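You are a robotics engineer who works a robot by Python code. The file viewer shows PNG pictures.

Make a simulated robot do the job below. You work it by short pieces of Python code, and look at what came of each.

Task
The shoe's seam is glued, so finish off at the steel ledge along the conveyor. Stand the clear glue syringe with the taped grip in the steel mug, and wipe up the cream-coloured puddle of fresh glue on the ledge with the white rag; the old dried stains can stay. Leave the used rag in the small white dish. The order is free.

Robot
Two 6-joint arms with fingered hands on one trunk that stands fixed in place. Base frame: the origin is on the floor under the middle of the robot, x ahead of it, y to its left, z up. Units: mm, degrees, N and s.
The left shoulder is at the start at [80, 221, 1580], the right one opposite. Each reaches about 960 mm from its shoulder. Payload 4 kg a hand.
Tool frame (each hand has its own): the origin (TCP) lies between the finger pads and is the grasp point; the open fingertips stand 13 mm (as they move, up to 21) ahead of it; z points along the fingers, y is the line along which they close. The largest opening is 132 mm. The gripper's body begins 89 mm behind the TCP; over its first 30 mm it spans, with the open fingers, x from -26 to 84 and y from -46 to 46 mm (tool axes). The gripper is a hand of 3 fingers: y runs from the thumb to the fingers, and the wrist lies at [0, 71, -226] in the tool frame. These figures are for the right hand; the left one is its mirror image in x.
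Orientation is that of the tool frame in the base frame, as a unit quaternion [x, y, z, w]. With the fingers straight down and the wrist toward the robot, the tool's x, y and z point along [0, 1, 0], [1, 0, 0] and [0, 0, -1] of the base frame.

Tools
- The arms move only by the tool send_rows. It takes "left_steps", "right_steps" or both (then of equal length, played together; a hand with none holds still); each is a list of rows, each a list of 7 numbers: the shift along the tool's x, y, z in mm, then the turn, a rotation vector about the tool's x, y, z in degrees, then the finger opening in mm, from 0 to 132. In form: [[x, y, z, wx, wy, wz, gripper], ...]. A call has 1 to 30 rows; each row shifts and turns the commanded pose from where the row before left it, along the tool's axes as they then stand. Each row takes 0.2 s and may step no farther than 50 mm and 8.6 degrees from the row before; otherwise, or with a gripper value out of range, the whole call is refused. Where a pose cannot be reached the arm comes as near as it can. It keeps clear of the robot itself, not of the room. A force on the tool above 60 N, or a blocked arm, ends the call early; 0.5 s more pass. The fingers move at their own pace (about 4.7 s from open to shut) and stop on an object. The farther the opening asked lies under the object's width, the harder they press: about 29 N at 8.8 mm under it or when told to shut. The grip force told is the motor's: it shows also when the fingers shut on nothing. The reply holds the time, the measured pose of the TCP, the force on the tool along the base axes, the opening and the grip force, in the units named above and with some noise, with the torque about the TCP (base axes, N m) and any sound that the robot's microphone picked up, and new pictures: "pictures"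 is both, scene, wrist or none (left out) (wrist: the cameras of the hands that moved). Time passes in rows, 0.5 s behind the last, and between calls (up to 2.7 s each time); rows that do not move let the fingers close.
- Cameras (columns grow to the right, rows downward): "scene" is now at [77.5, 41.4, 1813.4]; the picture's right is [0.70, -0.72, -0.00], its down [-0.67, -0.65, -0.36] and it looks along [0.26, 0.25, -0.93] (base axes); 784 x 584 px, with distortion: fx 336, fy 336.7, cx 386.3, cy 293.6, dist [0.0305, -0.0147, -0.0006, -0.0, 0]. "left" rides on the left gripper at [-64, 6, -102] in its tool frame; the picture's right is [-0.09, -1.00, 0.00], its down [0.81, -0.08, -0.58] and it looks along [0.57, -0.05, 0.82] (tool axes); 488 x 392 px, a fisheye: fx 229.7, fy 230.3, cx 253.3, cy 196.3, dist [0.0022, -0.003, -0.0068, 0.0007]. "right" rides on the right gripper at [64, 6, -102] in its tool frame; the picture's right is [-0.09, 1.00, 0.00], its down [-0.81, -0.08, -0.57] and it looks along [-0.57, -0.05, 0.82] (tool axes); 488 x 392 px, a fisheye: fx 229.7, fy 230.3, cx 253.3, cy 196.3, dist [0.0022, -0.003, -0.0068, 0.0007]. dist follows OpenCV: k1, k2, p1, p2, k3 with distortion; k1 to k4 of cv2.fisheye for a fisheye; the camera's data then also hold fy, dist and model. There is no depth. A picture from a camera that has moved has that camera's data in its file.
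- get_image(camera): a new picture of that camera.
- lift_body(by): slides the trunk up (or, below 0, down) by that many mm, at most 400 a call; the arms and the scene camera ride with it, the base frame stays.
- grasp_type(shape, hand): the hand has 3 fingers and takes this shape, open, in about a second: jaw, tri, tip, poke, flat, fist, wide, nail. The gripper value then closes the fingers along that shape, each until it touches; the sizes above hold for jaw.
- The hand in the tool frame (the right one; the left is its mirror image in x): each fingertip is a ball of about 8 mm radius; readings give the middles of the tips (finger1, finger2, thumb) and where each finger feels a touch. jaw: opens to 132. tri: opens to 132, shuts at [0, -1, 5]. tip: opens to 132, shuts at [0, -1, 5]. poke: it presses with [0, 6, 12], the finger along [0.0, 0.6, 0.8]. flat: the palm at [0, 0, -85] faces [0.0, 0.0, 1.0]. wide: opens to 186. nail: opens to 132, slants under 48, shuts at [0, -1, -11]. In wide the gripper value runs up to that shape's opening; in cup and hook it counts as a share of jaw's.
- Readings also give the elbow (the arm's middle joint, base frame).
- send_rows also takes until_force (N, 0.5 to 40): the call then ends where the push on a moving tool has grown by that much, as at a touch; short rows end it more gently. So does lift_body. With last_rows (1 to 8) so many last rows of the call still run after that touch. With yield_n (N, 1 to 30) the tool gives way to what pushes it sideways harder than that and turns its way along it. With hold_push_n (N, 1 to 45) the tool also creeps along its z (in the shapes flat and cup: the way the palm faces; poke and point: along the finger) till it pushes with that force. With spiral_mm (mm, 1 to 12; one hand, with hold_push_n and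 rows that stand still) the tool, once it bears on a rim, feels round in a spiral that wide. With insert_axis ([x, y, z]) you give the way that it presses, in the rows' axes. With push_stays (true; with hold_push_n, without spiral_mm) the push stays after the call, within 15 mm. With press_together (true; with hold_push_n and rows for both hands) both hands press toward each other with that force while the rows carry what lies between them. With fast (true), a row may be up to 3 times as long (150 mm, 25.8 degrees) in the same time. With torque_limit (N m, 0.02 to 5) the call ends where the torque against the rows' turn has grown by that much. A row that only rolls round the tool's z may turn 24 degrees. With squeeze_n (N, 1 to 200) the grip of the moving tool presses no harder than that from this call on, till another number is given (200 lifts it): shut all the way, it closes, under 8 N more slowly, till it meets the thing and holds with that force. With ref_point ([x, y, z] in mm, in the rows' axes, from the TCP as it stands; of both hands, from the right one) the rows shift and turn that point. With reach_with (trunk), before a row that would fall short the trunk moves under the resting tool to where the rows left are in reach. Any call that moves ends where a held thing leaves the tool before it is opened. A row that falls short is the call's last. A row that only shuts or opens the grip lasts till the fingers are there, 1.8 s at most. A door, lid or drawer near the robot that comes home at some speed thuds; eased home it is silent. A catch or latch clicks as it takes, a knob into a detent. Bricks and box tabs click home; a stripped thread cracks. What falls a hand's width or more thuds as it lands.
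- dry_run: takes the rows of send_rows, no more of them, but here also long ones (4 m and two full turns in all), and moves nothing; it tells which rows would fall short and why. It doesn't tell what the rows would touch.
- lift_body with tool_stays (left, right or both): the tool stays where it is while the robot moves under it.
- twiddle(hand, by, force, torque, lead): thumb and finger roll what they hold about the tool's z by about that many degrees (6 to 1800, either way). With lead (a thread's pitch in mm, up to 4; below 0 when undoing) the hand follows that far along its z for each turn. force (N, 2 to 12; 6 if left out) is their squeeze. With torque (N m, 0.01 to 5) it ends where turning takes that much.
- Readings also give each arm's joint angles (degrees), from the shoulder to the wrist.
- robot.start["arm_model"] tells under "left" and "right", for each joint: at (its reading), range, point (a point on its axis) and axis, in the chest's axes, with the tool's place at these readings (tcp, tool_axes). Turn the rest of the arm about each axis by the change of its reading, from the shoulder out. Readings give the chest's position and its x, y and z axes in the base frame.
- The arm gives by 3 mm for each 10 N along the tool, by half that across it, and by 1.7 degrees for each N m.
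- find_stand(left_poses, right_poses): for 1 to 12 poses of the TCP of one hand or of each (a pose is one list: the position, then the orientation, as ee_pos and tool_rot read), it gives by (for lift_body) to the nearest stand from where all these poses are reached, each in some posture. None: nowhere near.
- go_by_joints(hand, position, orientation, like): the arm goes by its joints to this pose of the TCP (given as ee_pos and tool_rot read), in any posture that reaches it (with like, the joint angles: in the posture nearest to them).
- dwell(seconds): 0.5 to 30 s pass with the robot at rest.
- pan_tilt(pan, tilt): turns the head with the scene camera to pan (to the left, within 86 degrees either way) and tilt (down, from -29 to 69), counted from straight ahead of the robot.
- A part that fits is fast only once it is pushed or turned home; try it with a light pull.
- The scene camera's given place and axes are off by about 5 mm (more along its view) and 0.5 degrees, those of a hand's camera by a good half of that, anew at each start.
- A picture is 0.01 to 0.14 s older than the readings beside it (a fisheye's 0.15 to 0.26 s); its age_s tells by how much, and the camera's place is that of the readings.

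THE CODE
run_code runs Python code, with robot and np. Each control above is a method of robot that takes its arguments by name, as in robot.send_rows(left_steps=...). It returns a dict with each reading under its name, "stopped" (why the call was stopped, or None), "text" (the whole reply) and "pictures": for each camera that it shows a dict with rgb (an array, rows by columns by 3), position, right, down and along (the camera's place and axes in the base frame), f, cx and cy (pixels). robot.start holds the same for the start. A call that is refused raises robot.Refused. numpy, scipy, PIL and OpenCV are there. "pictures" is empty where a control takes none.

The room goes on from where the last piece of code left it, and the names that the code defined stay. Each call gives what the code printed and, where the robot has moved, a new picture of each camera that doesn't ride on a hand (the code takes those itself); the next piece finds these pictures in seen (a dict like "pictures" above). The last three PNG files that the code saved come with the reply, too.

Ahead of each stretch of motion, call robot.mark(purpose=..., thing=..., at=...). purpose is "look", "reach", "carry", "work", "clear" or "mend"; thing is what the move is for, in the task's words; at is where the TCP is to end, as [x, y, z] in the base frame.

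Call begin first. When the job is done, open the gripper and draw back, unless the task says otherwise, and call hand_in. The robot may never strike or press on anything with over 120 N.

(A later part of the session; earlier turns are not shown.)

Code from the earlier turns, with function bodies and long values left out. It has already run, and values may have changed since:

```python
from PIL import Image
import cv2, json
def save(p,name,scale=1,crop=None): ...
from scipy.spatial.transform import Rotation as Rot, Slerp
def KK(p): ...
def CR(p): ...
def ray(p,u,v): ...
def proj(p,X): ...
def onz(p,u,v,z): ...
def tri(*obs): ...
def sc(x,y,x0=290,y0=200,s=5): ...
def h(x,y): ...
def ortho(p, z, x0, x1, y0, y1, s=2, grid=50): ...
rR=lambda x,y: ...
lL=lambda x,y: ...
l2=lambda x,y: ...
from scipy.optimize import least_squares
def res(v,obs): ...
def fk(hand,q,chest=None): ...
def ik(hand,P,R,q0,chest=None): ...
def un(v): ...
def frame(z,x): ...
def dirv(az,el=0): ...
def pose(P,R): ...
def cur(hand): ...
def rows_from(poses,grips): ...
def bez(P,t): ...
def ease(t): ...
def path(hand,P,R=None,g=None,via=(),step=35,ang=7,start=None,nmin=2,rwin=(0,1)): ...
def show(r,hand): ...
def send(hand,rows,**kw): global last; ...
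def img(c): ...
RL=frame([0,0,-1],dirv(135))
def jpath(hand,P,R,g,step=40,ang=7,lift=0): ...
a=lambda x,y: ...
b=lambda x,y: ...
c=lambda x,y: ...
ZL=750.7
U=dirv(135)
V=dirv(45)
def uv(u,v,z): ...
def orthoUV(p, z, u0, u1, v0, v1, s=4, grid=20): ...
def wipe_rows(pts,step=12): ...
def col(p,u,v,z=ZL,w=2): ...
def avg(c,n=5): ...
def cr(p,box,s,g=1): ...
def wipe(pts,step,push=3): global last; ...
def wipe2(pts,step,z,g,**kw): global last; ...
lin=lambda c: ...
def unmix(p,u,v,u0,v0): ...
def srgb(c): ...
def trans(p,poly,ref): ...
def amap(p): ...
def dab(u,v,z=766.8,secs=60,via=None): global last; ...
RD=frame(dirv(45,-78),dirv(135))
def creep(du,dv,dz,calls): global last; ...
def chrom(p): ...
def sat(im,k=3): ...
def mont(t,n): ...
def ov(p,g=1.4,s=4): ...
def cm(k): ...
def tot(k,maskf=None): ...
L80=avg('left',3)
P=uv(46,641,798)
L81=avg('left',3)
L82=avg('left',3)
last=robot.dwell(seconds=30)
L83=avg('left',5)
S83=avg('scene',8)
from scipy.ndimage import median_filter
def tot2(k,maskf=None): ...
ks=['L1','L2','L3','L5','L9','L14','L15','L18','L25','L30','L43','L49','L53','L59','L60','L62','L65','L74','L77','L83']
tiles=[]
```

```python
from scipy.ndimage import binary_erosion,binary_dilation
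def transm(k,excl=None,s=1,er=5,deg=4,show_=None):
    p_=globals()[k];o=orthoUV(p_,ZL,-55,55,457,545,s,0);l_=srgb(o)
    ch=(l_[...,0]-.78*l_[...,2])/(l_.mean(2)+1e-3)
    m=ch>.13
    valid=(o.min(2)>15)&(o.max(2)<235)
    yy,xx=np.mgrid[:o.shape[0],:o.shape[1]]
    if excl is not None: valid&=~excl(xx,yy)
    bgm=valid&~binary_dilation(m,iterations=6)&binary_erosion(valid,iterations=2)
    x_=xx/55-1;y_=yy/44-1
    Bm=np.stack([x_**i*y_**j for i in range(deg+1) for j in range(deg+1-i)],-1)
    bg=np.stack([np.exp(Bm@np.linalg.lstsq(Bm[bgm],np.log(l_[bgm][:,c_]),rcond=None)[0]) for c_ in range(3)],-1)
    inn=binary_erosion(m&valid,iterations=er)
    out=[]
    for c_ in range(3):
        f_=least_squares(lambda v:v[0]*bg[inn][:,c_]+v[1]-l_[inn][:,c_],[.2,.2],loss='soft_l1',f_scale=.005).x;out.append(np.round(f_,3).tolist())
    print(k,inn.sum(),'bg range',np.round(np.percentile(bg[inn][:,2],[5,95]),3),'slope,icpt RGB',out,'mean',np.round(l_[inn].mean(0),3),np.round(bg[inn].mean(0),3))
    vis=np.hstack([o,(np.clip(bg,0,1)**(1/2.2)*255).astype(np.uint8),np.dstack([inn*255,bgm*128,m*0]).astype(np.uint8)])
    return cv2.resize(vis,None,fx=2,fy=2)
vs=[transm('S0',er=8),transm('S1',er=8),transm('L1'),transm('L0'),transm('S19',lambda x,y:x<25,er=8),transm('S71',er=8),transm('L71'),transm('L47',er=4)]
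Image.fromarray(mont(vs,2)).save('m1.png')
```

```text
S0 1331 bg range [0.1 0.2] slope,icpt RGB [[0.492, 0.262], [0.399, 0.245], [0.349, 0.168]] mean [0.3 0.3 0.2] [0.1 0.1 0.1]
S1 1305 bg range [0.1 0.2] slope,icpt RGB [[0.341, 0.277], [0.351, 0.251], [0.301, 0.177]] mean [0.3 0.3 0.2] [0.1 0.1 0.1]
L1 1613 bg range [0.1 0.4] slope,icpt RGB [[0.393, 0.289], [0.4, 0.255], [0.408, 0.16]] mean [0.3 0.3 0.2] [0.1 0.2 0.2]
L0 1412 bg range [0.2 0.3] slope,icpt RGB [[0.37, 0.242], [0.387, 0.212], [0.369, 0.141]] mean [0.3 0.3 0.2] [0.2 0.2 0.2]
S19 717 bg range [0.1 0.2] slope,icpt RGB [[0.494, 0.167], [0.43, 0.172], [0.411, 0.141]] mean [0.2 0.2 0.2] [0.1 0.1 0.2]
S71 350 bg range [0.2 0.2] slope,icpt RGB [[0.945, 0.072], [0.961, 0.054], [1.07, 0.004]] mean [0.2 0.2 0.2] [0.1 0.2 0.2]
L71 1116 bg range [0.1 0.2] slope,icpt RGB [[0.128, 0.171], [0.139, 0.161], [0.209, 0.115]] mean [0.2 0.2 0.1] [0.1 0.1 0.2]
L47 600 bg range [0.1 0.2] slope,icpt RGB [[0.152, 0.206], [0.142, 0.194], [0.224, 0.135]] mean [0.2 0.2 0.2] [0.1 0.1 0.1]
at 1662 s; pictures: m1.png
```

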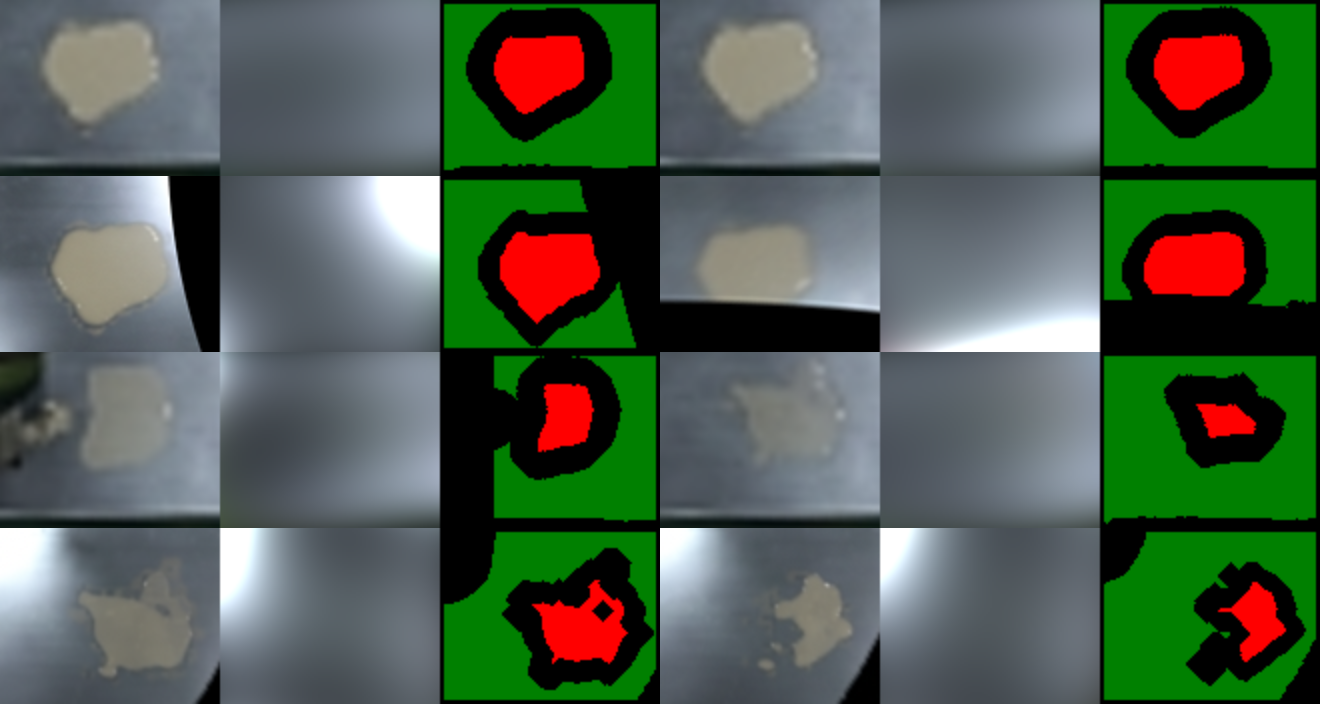

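```python
tiles=[]
for k,(uc,vc),z in (('L1',(105,505),760),('L2',(105,505),760),('L15',(25,495),760),('L25',(25,495),756),('L53',(5,505),756),('L60',(0,510),756),('L65',(10,505),756),('L77',(0,505),756)):
    im=np.clip(orthoUV(globals()[k],z,uc-70,uc+70,vc-50,vc+50,3,20)*1.3,0,255).astype(np.uint8).copy();cv2.putText(im,k,(150,290),0,.6,(255,0,0),2);tiles.append(im)
Image.fromarray(mont(tiles,4)).save('m1.png')
```

```text
at 1662 s; pictures: m1.png
```

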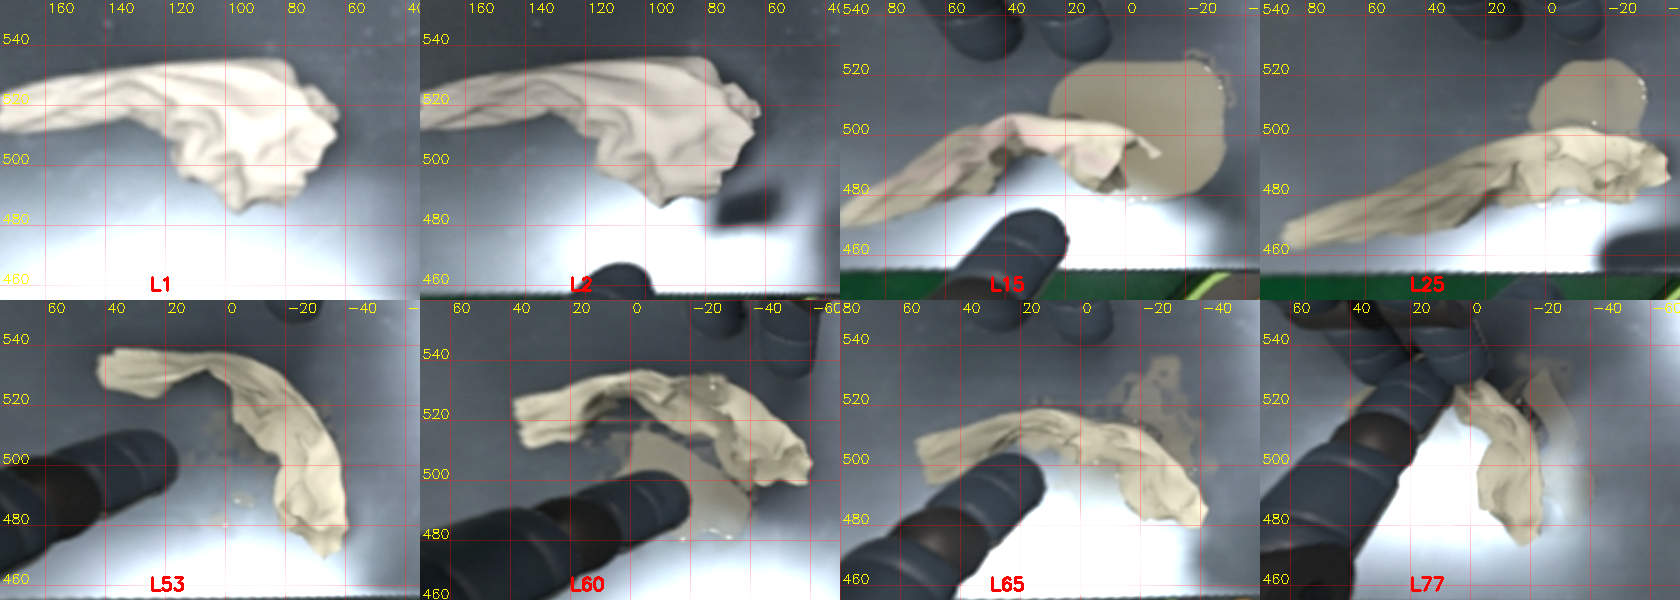

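```python
Image.fromarray(np.hstack([ov(L80),ov(S83,1.3)])).save('m1.png')
p0,R=cur('left')
P=uv(8,534,767.5)
via=[p0+[0,0,85],uv(44,630,885),uv(8,534,870),uv(8,534,830)]
for t in np.linspace(0,1,15):
    q=bez([p0,*via,P],t);tip=np.array([q@U-18,q@V-34,q[2]-47]);print(np.round([q@U,q@V,q[2]]),np.round(tip),round(np.hypot(tip[0]-52,tip[1]-629)))
rows=path('left',P,RL,0,via=via,step=18,rwin=(.3,.85));print(len(rows),robot.dry_run(left_steps=rows)['text'])
```

```text
[ 46. 642. 798.] [ 28. 608. 751.] 32
[ 46. 641. 824.] [ 28. 607. 777.] 33
[ 45. 638. 844.] [ 27. 604. 797.] 35
[ 43. 632. 857.] [ 25. 598. 810.] 41
[ 40. 623. 865.] [ 22. 589. 818.] 50
[ 36. 611. 868.] [ 18. 577. 821.] 62
[ 31. 598. 868.] [ 13. 564. 821.] 75
[ 26. 584. 865.] [  8. 550. 818.] 90
[ 21. 571. 859.] [  3. 537. 812.] 104
[ 17. 558. 850.] [ -1. 524. 803.] 117
[ 13. 548. 838.] [ -5. 514. 791.] 128
[ 11. 541. 824.] [ -7. 507. 777.] 136
[  9. 536. 807.] [ -9. 502. 760.] 141
[  8. 534. 789.] [-10. 500. 742.] 143
[  8. 534. 768.] [-10. 500. 720.] 143
16 every row is in reach
left fingertips at the last pose, as now bent (base frame): [[384.0, 378.0, 761.0], [367.0, 395.0, 761.0], [369.0, 380.0, 762.0]]
at 1662 s; pictures: scene, m1.png
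```

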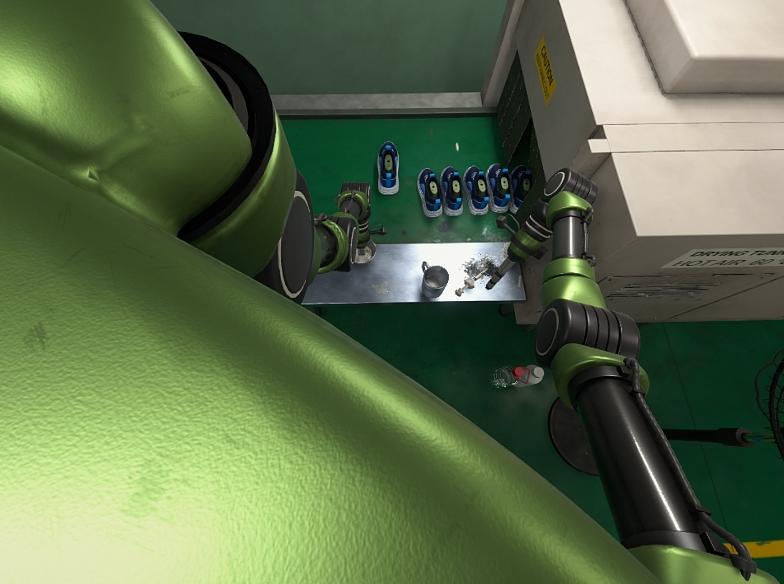

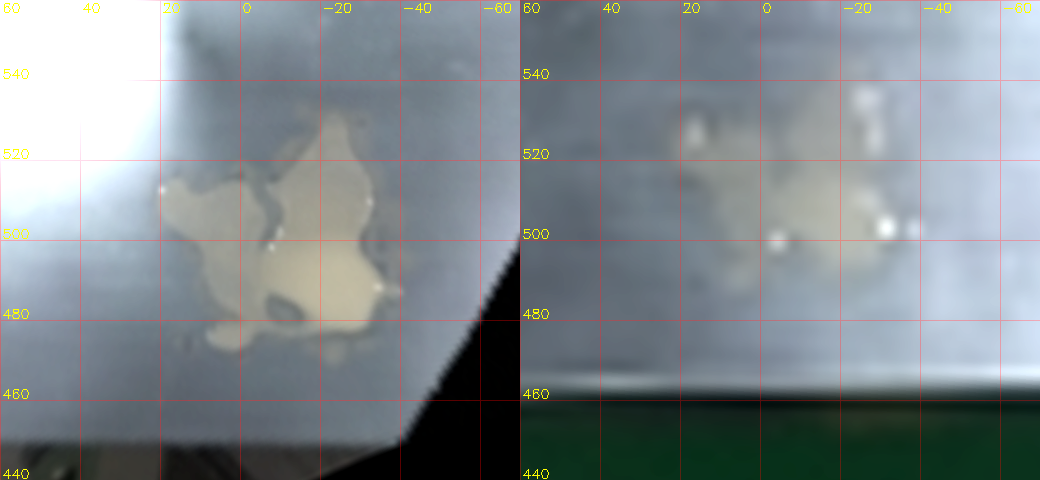

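```python
via=[p0+[0,0,100],uv(44,634,890),uv(8,534,870),uv(8,534,825)]
rows=path('left',P,RL,0,via=via,step=18,rwin=(.3,.85))
assert 'every row' in robot.dry_run(left_steps=rows)['text']
robot.mark(purpose='mend',thing='puddle of fresh glue',at=list(map(float,P)))
r=send('left',rows)
L84=avg('left',3);S84=avg('scene')
save(L84,'l.png',2);Image.fromarray(np.hstack([ov(L84),ov(S84,1.3)])).save('o.png')
```

```text
t 1666.0 stopped None
  ee_pos [373.9, 385.0, 766.9]
  tool_rot [0.382, 0.924, -0.001, 0.0]
  ft_force [-0.1, -0.5, 0.8]
  ft_torque [0.02, 0.03, -0.01]
  grip_width 0.0
  grip_force 3.8
  fingertips [[-12.0, 3.6, 5.9], [12.1, 3.9, 5.9], [0.1, -5.2, 5.4]]
  joint angles [32.0, 19.4, 0.0, 31.4, 8.4, -90.0, 10.0]
  chest [4.5, 3.0, 1579.9]
  + left joints allow a turn about the tool's z of [180.0, -150.0]
at 1666 s; pictures: scene, l.png, o.png
```

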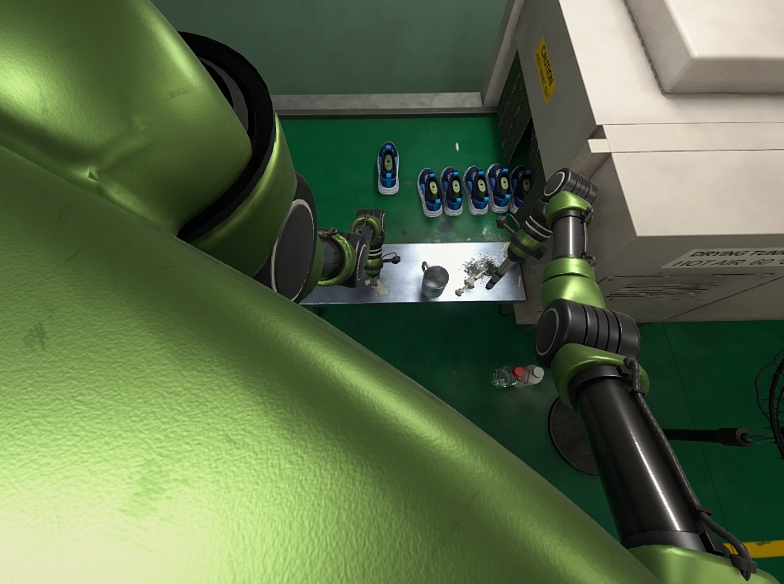

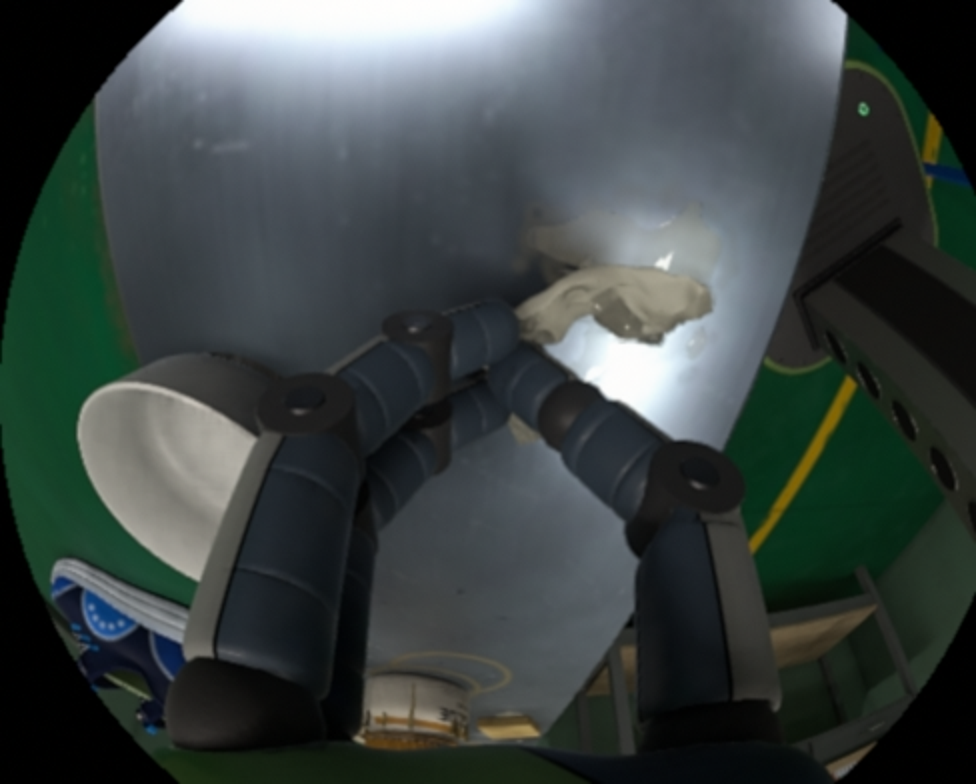

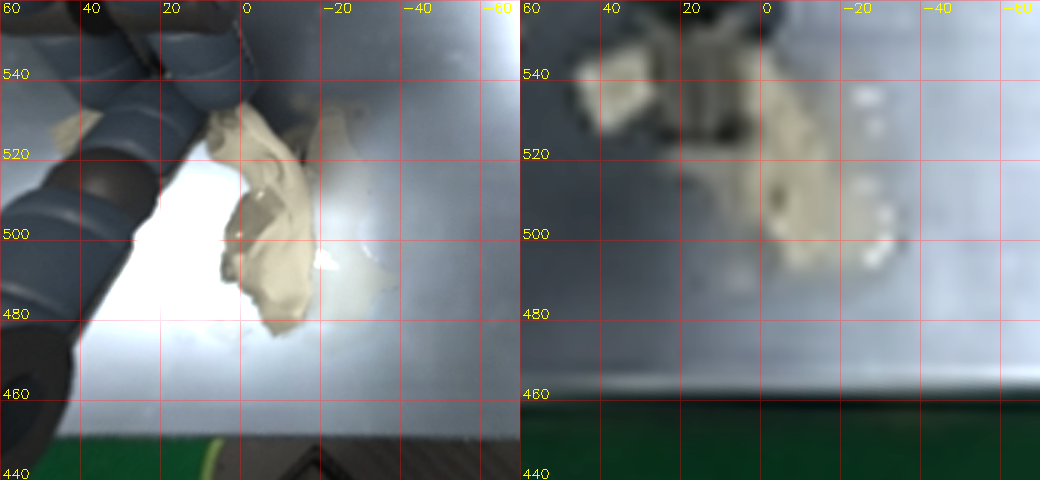

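```python
RS=frame([0,0,-1],V)
P=uv(-7.5,497,778)
robot.mark(purpose='mend',thing='white rag',at=list(map(float,uv(-7.5,497,765))))
p0,R=cur('left')
rows=[[0,0,0,0,0,0,24],[0,0,-2,0,0,0,24],[0,0,-8,0,0,0,24],[0,0,-12,0,0,0,24]]
r=send('left',rows,squeeze_n=10)
L85=avg('left',2)
p0,R=cur('left')
rows=path('left',P,RS,0,via=[p0+[0,0,6],uv(-7.5,497,795)],step=12,ang=8,rwin=(0,.95))
print(len(rows),robot.dry_run(left_steps=rows)['text'])
Image.fromarray(np.hstack([ov(L84),ov(L85)])).save('o.png')
```

```text
t 1667.9 stopped None
  ee_pos [373.1, 383.5, 788.7]
  tool_rot [0.381, 0.924, -0.001, 0.0]
  ft_force [0.0, -0.9, -0.5]
  ft_torque [-0.01, -0.01, -0.02]
  grip_width 25.8
  grip_force 0.0
  fingertips [[-12.1, 19.7, 4.5], [12.1, 20.5, 4.3], [-0.1, -22.1, 3.8]]
  joint angles [32.0, 14.1, 0.0, 44.8, 8.5, -97.9, 11.2]
  chest [3.8, 2.6, 1579.9]
  + left joints allow a turn about the tool's z of [180.0, -150.0]
15 every row is in reach
left fingertips at the last pose, as now bent (base frame): [[361.0, 324.0, 773.0], [378.0, 341.0, 773.0], [340.0, 362.0, 774.0]]
at 1668 s; pictures: scene, o.png
```

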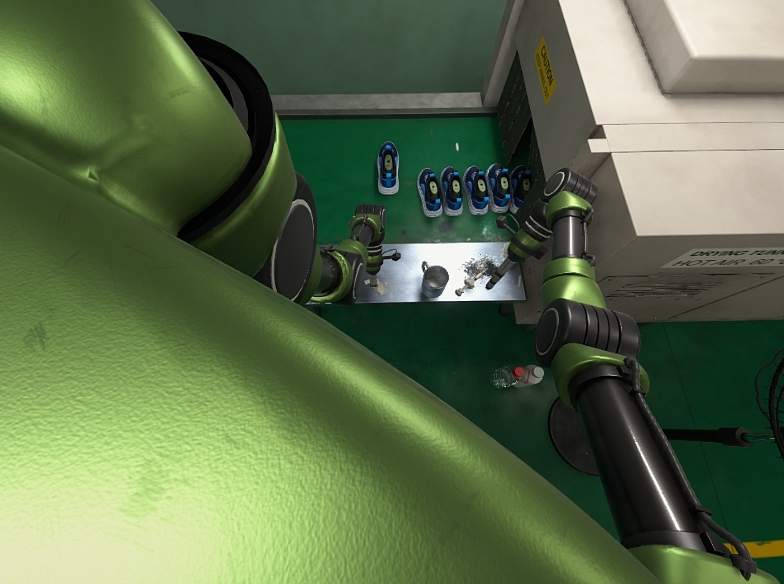

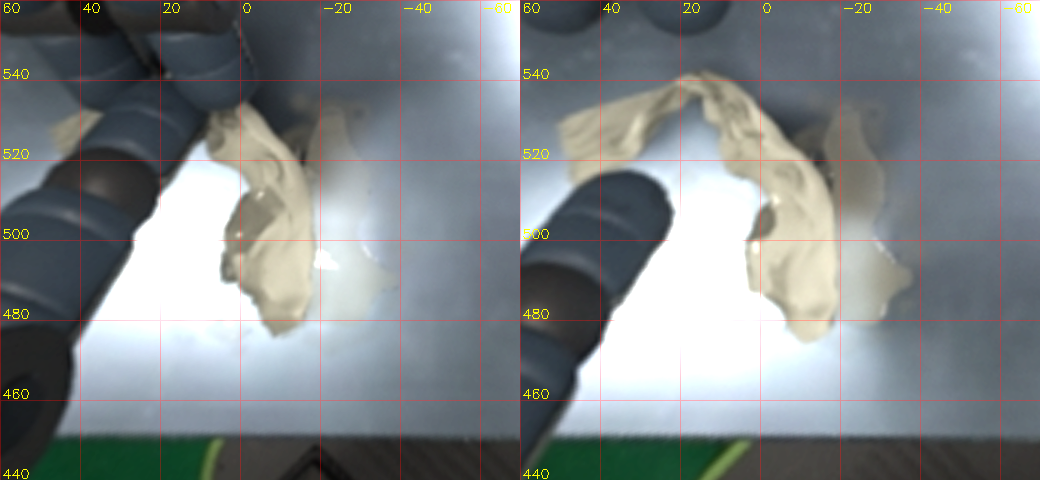

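```python
r=send('left',rows)
L86=avg('left',3)
def ovt(p,g=1.3,s=6,box=(-60,60,450,555),tips=True):
    u0,u1,v0,v1=box
    im=np.clip(orthoUV(p,ZL+2,u0,u1,v0,v1,s,20)*g,0,255).astype(np.uint8).copy()
    if tips:
        p0,R=cur('left')
        for t in last['left_fingertips']:
            q=p0+R@np.array(t);cv2.circle(im,(int((u1-q@U)*s),int((v1-q@V)*s)),3*s,(255,0,0),1)
    return im
Image.fromarray(np.hstack([ovt(L85),ovt(L86)])).save('o.png');save(L86,'l.png',2)
```

```text
t 1671.3 stopped None
  ee_pos [355.2, 346.3, 779.5]
  tool_rot [0.924, 0.381, 0.0, -0.002]
  ft_force [0.3, 0.5, -0.6]
  ft_torque [0.02, -0.01, -0.03]
  grip_width 0.1
  grip_force 2.9
  fingertips [[-11.8, 2.1, 4.0], [11.7, 3.4, 5.0], [0.5, -5.7, 3.7]]
  joint angles [12.8, 2.3, 0.0, 58.2, -33.4, -85.3, -47.5]
  chest [4.3, 1.5, 1580.5]
  + left joints allow a turn about the tool's z of [100.0, -230.0]
at 1671 s; pictures: scene, o.png, l.png
```

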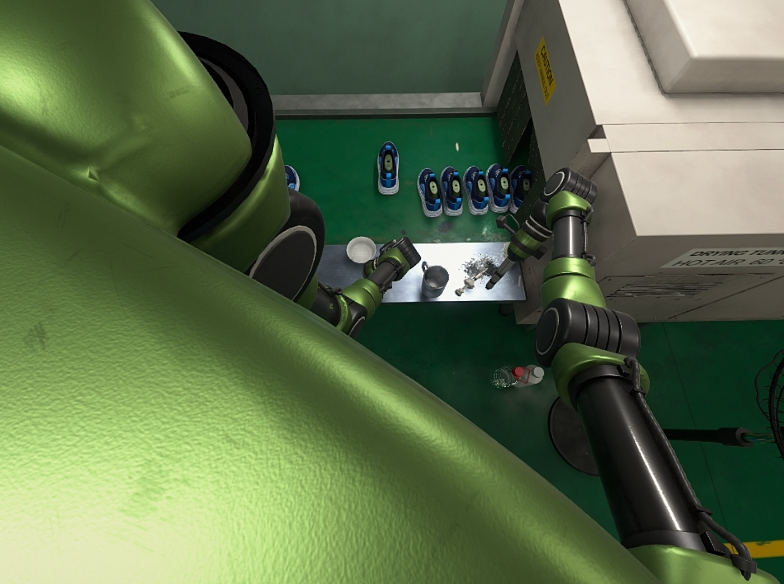

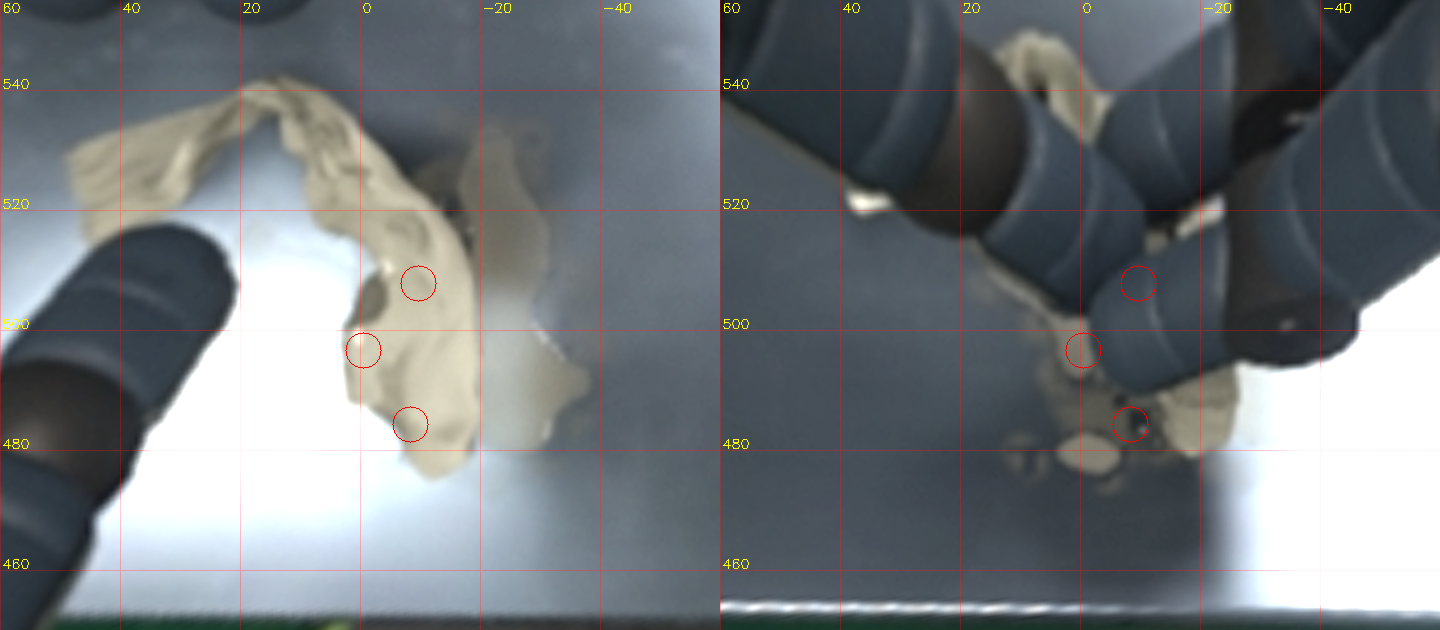

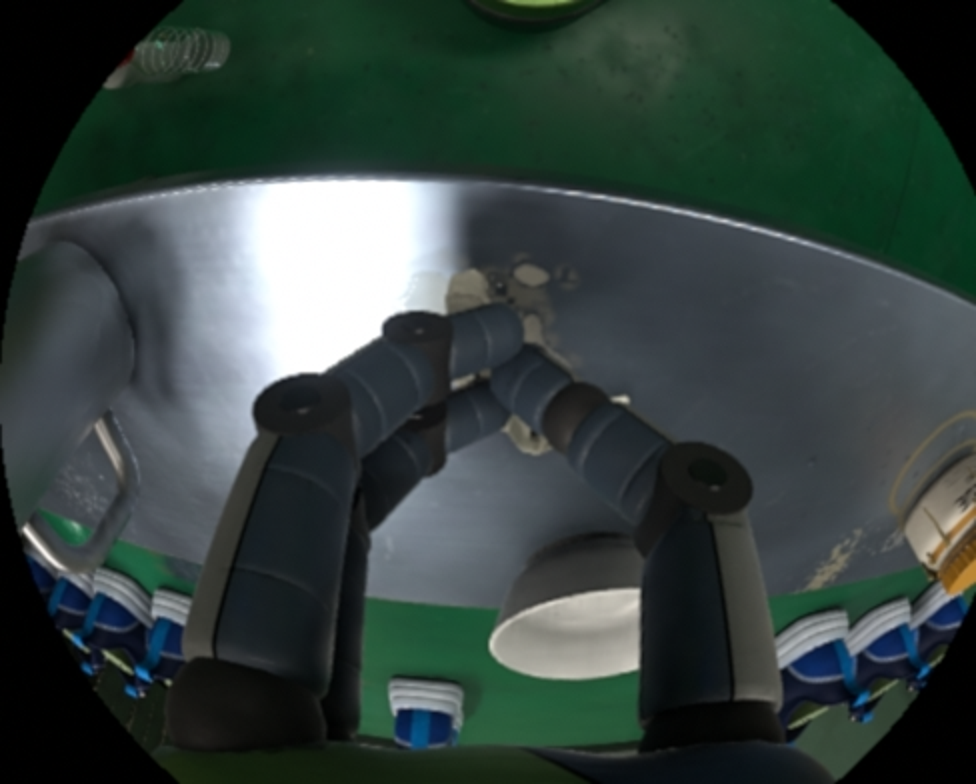

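```python
P=uv(-13,499,766)
r=send('left',path('left',P,RS,0,via=[uv(-13,499,775)],step=5))
r=send('left',[[0,0,0,0,0,0,0]]*4+[[0,0,0,0,0,0,14]]*6,hold_push_n=4)
L87=avg('left',3)
Image.fromarray(np.hstack([ovt(L86,tips=False),ovt(L87)])).save('o.png');save(L87,'l.png',2)
```

```text
t 1672.6 stopped None
  ee_pos [363.0, 344.9, 766.2]
  tool_rot [0.924, 0.382, 0.001, -0.002]
  ft_force [-1.6, -1.1, -0.3]
  ft_torque [0.03, 0.0, 0.02]
  grip_width 0.1
  grip_force 10.0
  fingertips [[-12.5, 2.4, 5.4], [12.2, 3.3, 5.2], [0.2, -4.1, 3.4]]
  joint angles [12.2, 5.0, 0.0, 52.1, -33.3, -82.8, -45.3]
  chest [4.4, 1.5, 1580.5]
  + left joints allow a turn about the tool's z of [100.0, -230.0]
t 1675.9 stopped None
  ee_pos [362.5, 343.3, 764.8]
  tool_rot [0.925, 0.381, 0.002, -0.001]
  ft_force [0.9, -0.8, 2.8]
  ft_torque [-0.02, -0.07, -0.01]
  grip_width 13.6
  grip_force 0.0
  fingertips [[-11.9, 14.7, 4.8], [11.8, 14.4, 5.2], [0.0, -16.2, 4.2]]
  joint angles [12.2, 5.0, 0.0, 52.1, -33.2, -82.6, -45.2]
  chest [4.3, 1.0, 1580.5]
  + left_mean force [-0.14, -0.52, 2.56]
  + right_mean force [-0.11, -0.11, -0.03]
  + left joints allow a turn about the tool's z of [100.0, -230.0]
at 1676 s; pictures: scene, o.png, l.png
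```

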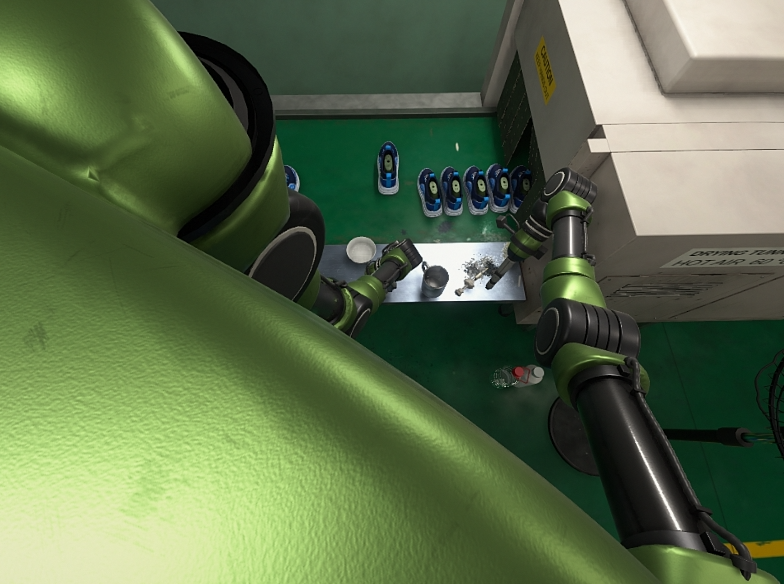

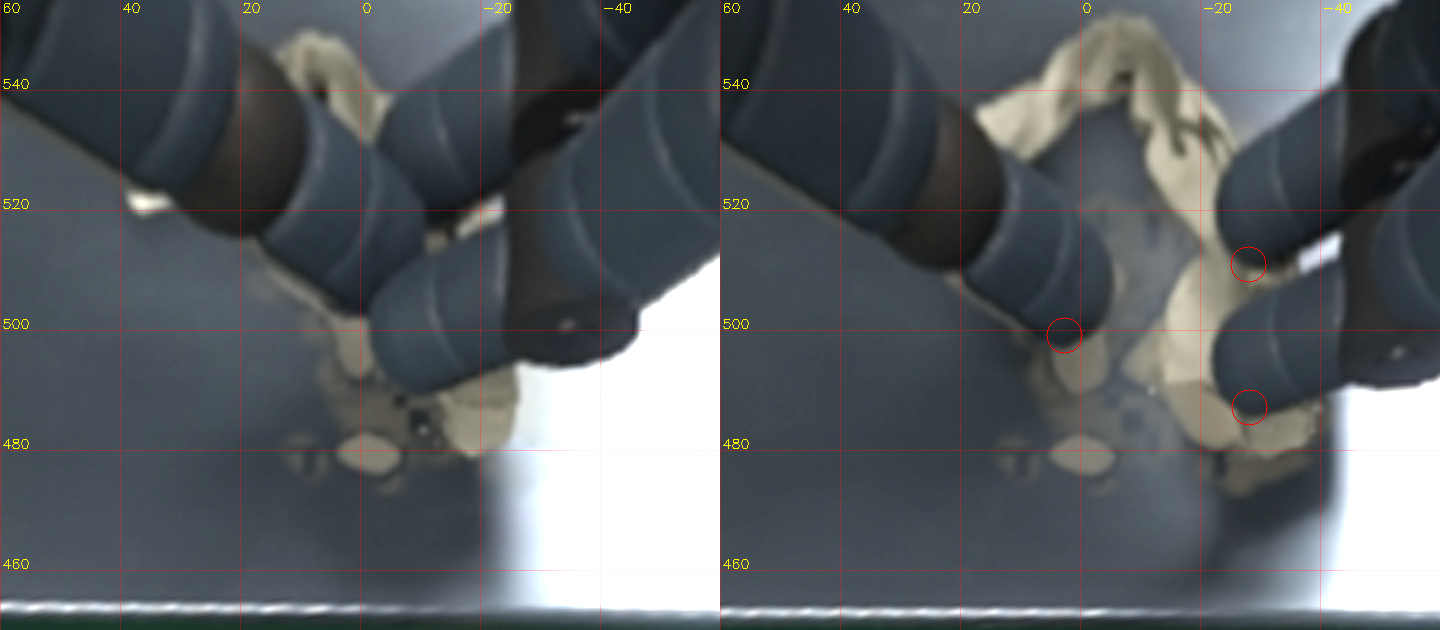

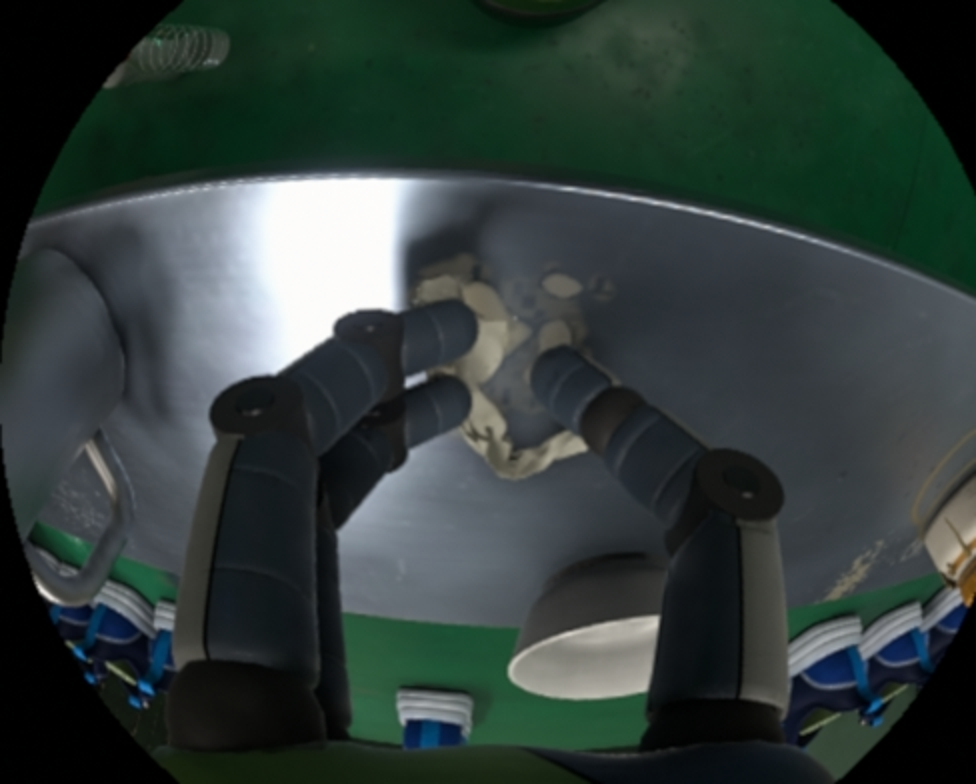

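```python
last=robot.dwell(seconds=20);L88=avg('left',3)
last=robot.dwell(seconds=30);L89=avg('left',3)
Image.fromarray(np.hstack([ovt(q,s=5,box=(-55,45,455,560),tips=False) for q in (L87,L88,L89)])).save('o.png');print(last['left_mean force'])
```

```text
[0.07, -0.42, 3.9]
at 1726 s; pictures: scene, o.png
```

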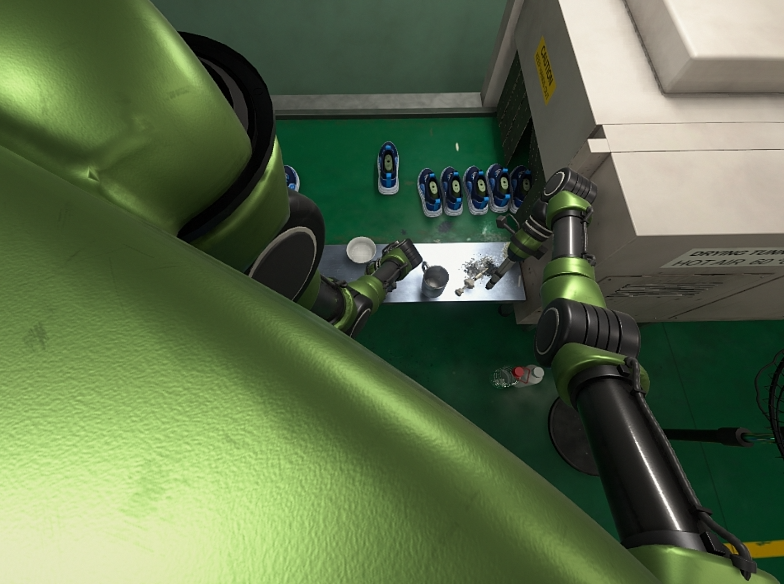

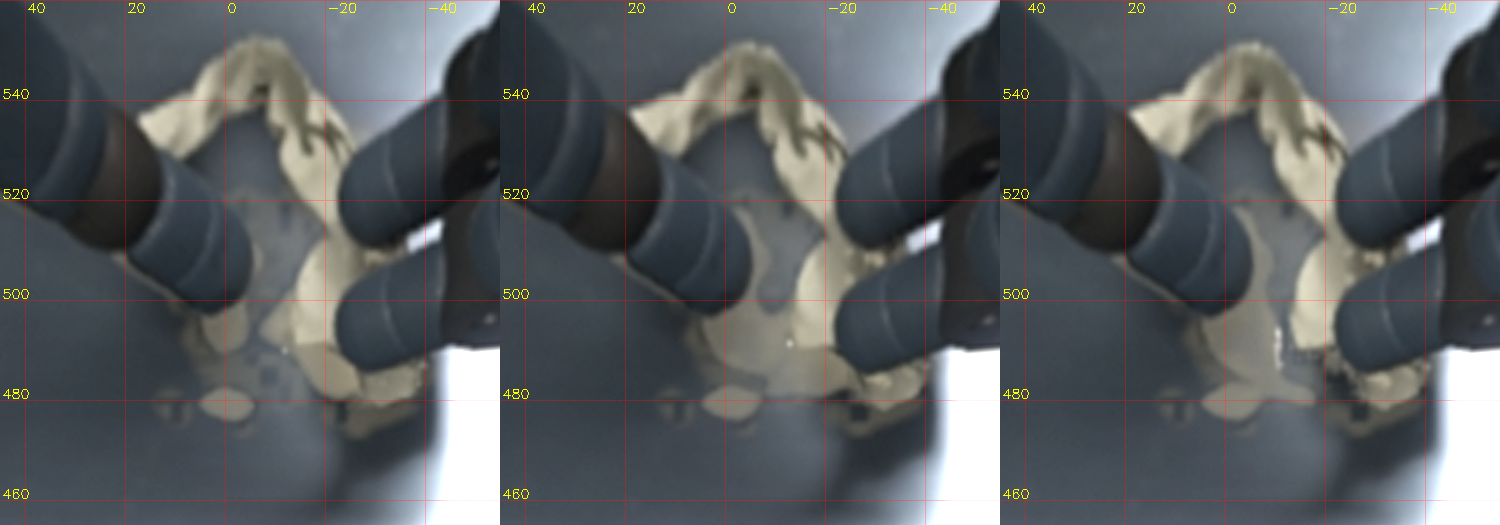

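```python
p0,R=cur('left')
def dUV(deg): return U*np.cos(np.radians(deg))+V*np.sin(np.radians(deg))
yy_=-dUV(22);RT=frame([0,0,-1],np.cross(yy_,[0,0,-1]));print(RT[:,1]@U,RT[:,1]@V,RT[:,0]@U,RT[:,0]@V)
P=uv(-5,507,785)
robot.mark(purpose='mend',thing='white rag',at=list(map(float,uv(-5,507,765))))
rows=path('left',P,RT,44,via=[p0+[0,0,22]],step=8,rwin=(.25,1))
rows[0][6]=14;rows[1][6]=14
r=send('left',rows)
L90=avg('left',3)
last=robot.dwell(seconds=30);last=robot.dwell(seconds=30);L91=avg('left',3)
last=robot.dwell(seconds=30);last=robot.dwell(seconds=30);L92=avg('left',3)
Image.fromarray(np.hstack([ovt(q,s=5,box=(-55,45,455,560)) for q in (L90,L91,L92)])).save('o.png');save(L92,'l.png',2)
```

```text
-0.9271838545667875 -0.374606593415912 -0.37460659341591207 0.9271838545667875
t 1727.6 stopped None
  ee_pos [362.6, 356.6, 784.7]
  tool_rot [0.979, 0.203, -0.004, 0.001]
  ft_force [-0.1, -0.1, -0.4]
  ft_torque [0.0, 0.01, 0.03]
  grip_width 43.0
  grip_force 0.1
  fingertips [[-11.9, 30.1, 5.2], [11.8, 29.4, 5.5], [-0.3, -30.9, 3.9]]
  joint angles [12.6, -1.0, 0.0, 63.2, -40.6, -75.7, -64.1]
  chest [4.2, 1.5, 1580.5]
  + left joints allow a turn about the tool's z of [70.0, -260.0]
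at 1848 s; pictures: scene, o.png, l.png
```

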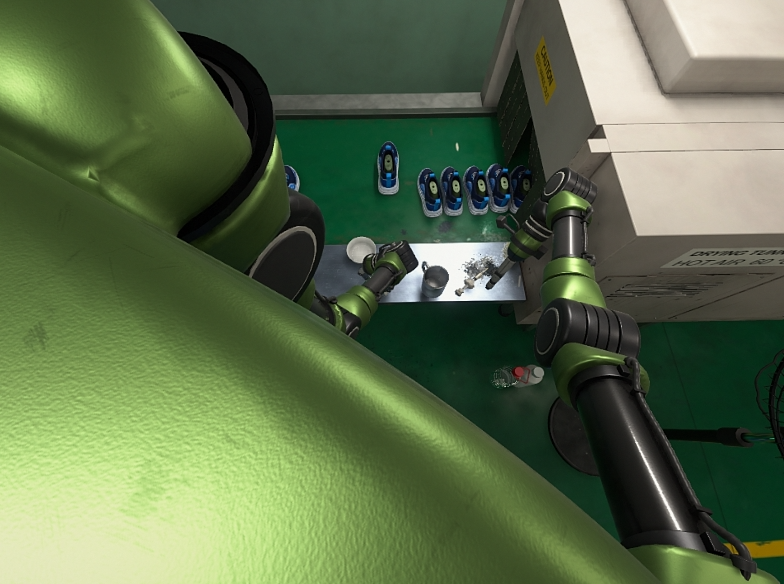

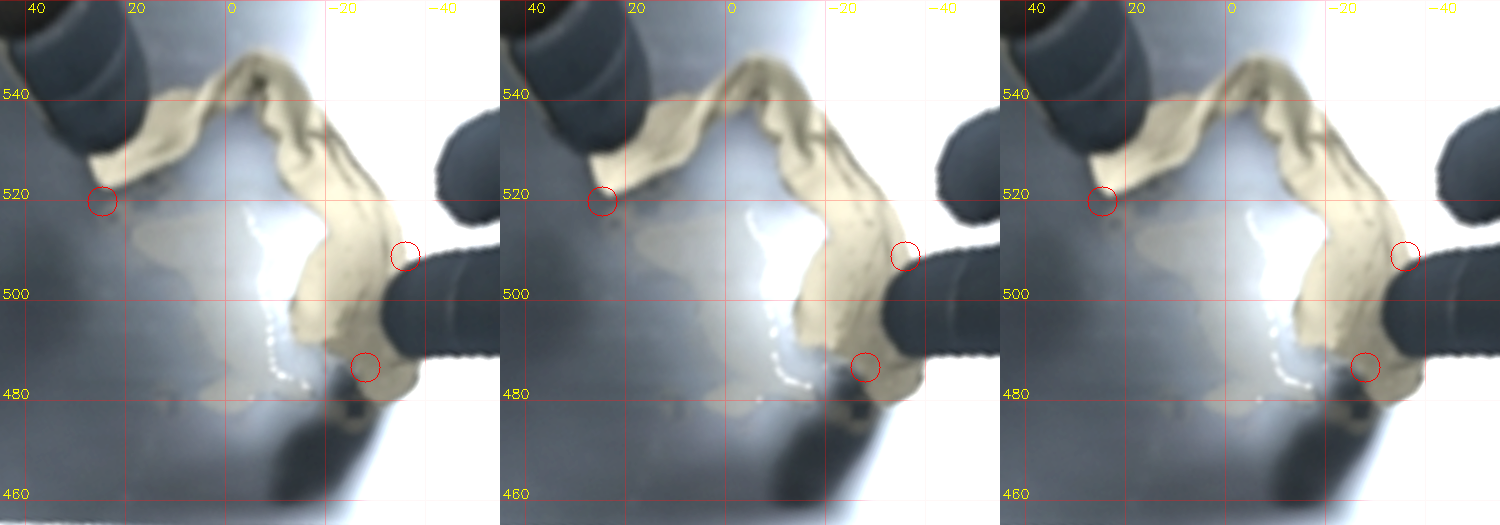

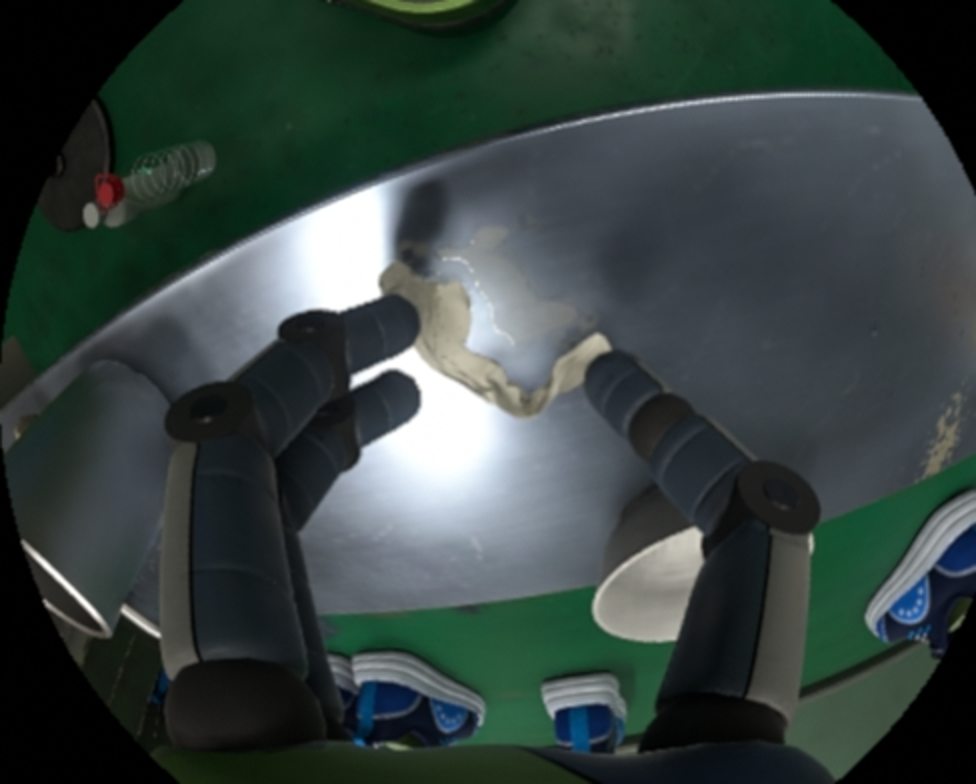

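```python
yy_=-dUV(25.5);RT=frame([0,0,-1],np.cross(yy_,[0,0,-1]))
RT=RT@Rot.from_euler('xy',[-1.0,1.0],degrees=True).as_matrix()
tips=np.array([[-11.9,31.5,5.2],[11.8,31,5.5],[-.3,-32.4,3.9]])
P=uv(-31,487,0)-RT@tips[0];P[2]=766
print([np.round([(P+RT@t)@U,(P+RT@t)@V,(P+RT@t)[2]],1) for t in tips])
p0,R=cur('left')
r=send('left',path('left',P,RT,47,via=[P+[0,0,14]],step=6))
L93=avg('left',2)
rows=[[0,0,0,0,0,0,47]]*4+[[0,-2,0,0,0,0,47+4*(i+1)] for i in range(13)]+[[0,0,0,0,0,0,99]]*3
r=send('left',rows,hold_push_n=8,squeeze_n=25)
L94=avg('left',3)
Image.fromarray(np.hstack([ovt(L93,s=5,box=(-55,95,455,575),tips=False),ovt(L94,s=5,box=(-55,95,455,575))])).save('o.png');save(L94,'l.png',2)
```

```text
[array([-31. , 487. , 761.1]), array([-40.8, 508.6, 761.2]), array([ 21.7, 525. , 761.5])]
t 1848.9 stopped None
  ee_pos [365.5, 354.5, 766.3]
  tool_rot [0.986, 0.167, 0.014, 0.008]
  ft_force [0.3, -0.1, 0.1]
  ft_torque [0.02, 0.01, -0.01]
  grip_width 46.5
  grip_force 0.2
  fingertips [[-11.8, 31.8, 4.6], [12.1, 31.3, 5.1], [-0.1, -31.6, 4.1]]
  joint angles [12.8, -0.3, 0.0, 58.9, -42.1, -68.7, -63.5]
  chest [4.3, 1.5, 1580.5]
  + left joints allow a turn about the tool's z of [70.0, -260.0]
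t 1853.6 stopped None
  ee_pos [358.8, 378.8, 764.8]
  tool_rot [0.986, 0.168, 0.015, 0.004]
  ft_force [-0.2, 0.2, 11.1]
  ft_torque [0.19, 0.13, 0.01]
  grip_width 85.8
  grip_force 0.6
  fingertips [[-11.5, 49.7, 6.5], [11.8, 49.4, 6.7], [-0.1, -53.2, 3.6]]
  joint angles [17.3, 0.0, 0.0, 58.0, -43.9, -65.7, -65.8]
  chest [3.3, 0.0, 1578.6]
  + left_mean force [-0.06, -0.29, 9.72]
  + left_touch [[-16.5, 53.5, 15.0], None, [-5.4, -57.8, 12.4]]
  + right_mean force [0.05, 0.03, 0.05]
  + left joints allow a turn about the tool's z of [60.0, -270.0]
at 1854 s; pictures: scene, o.png, l.png
```

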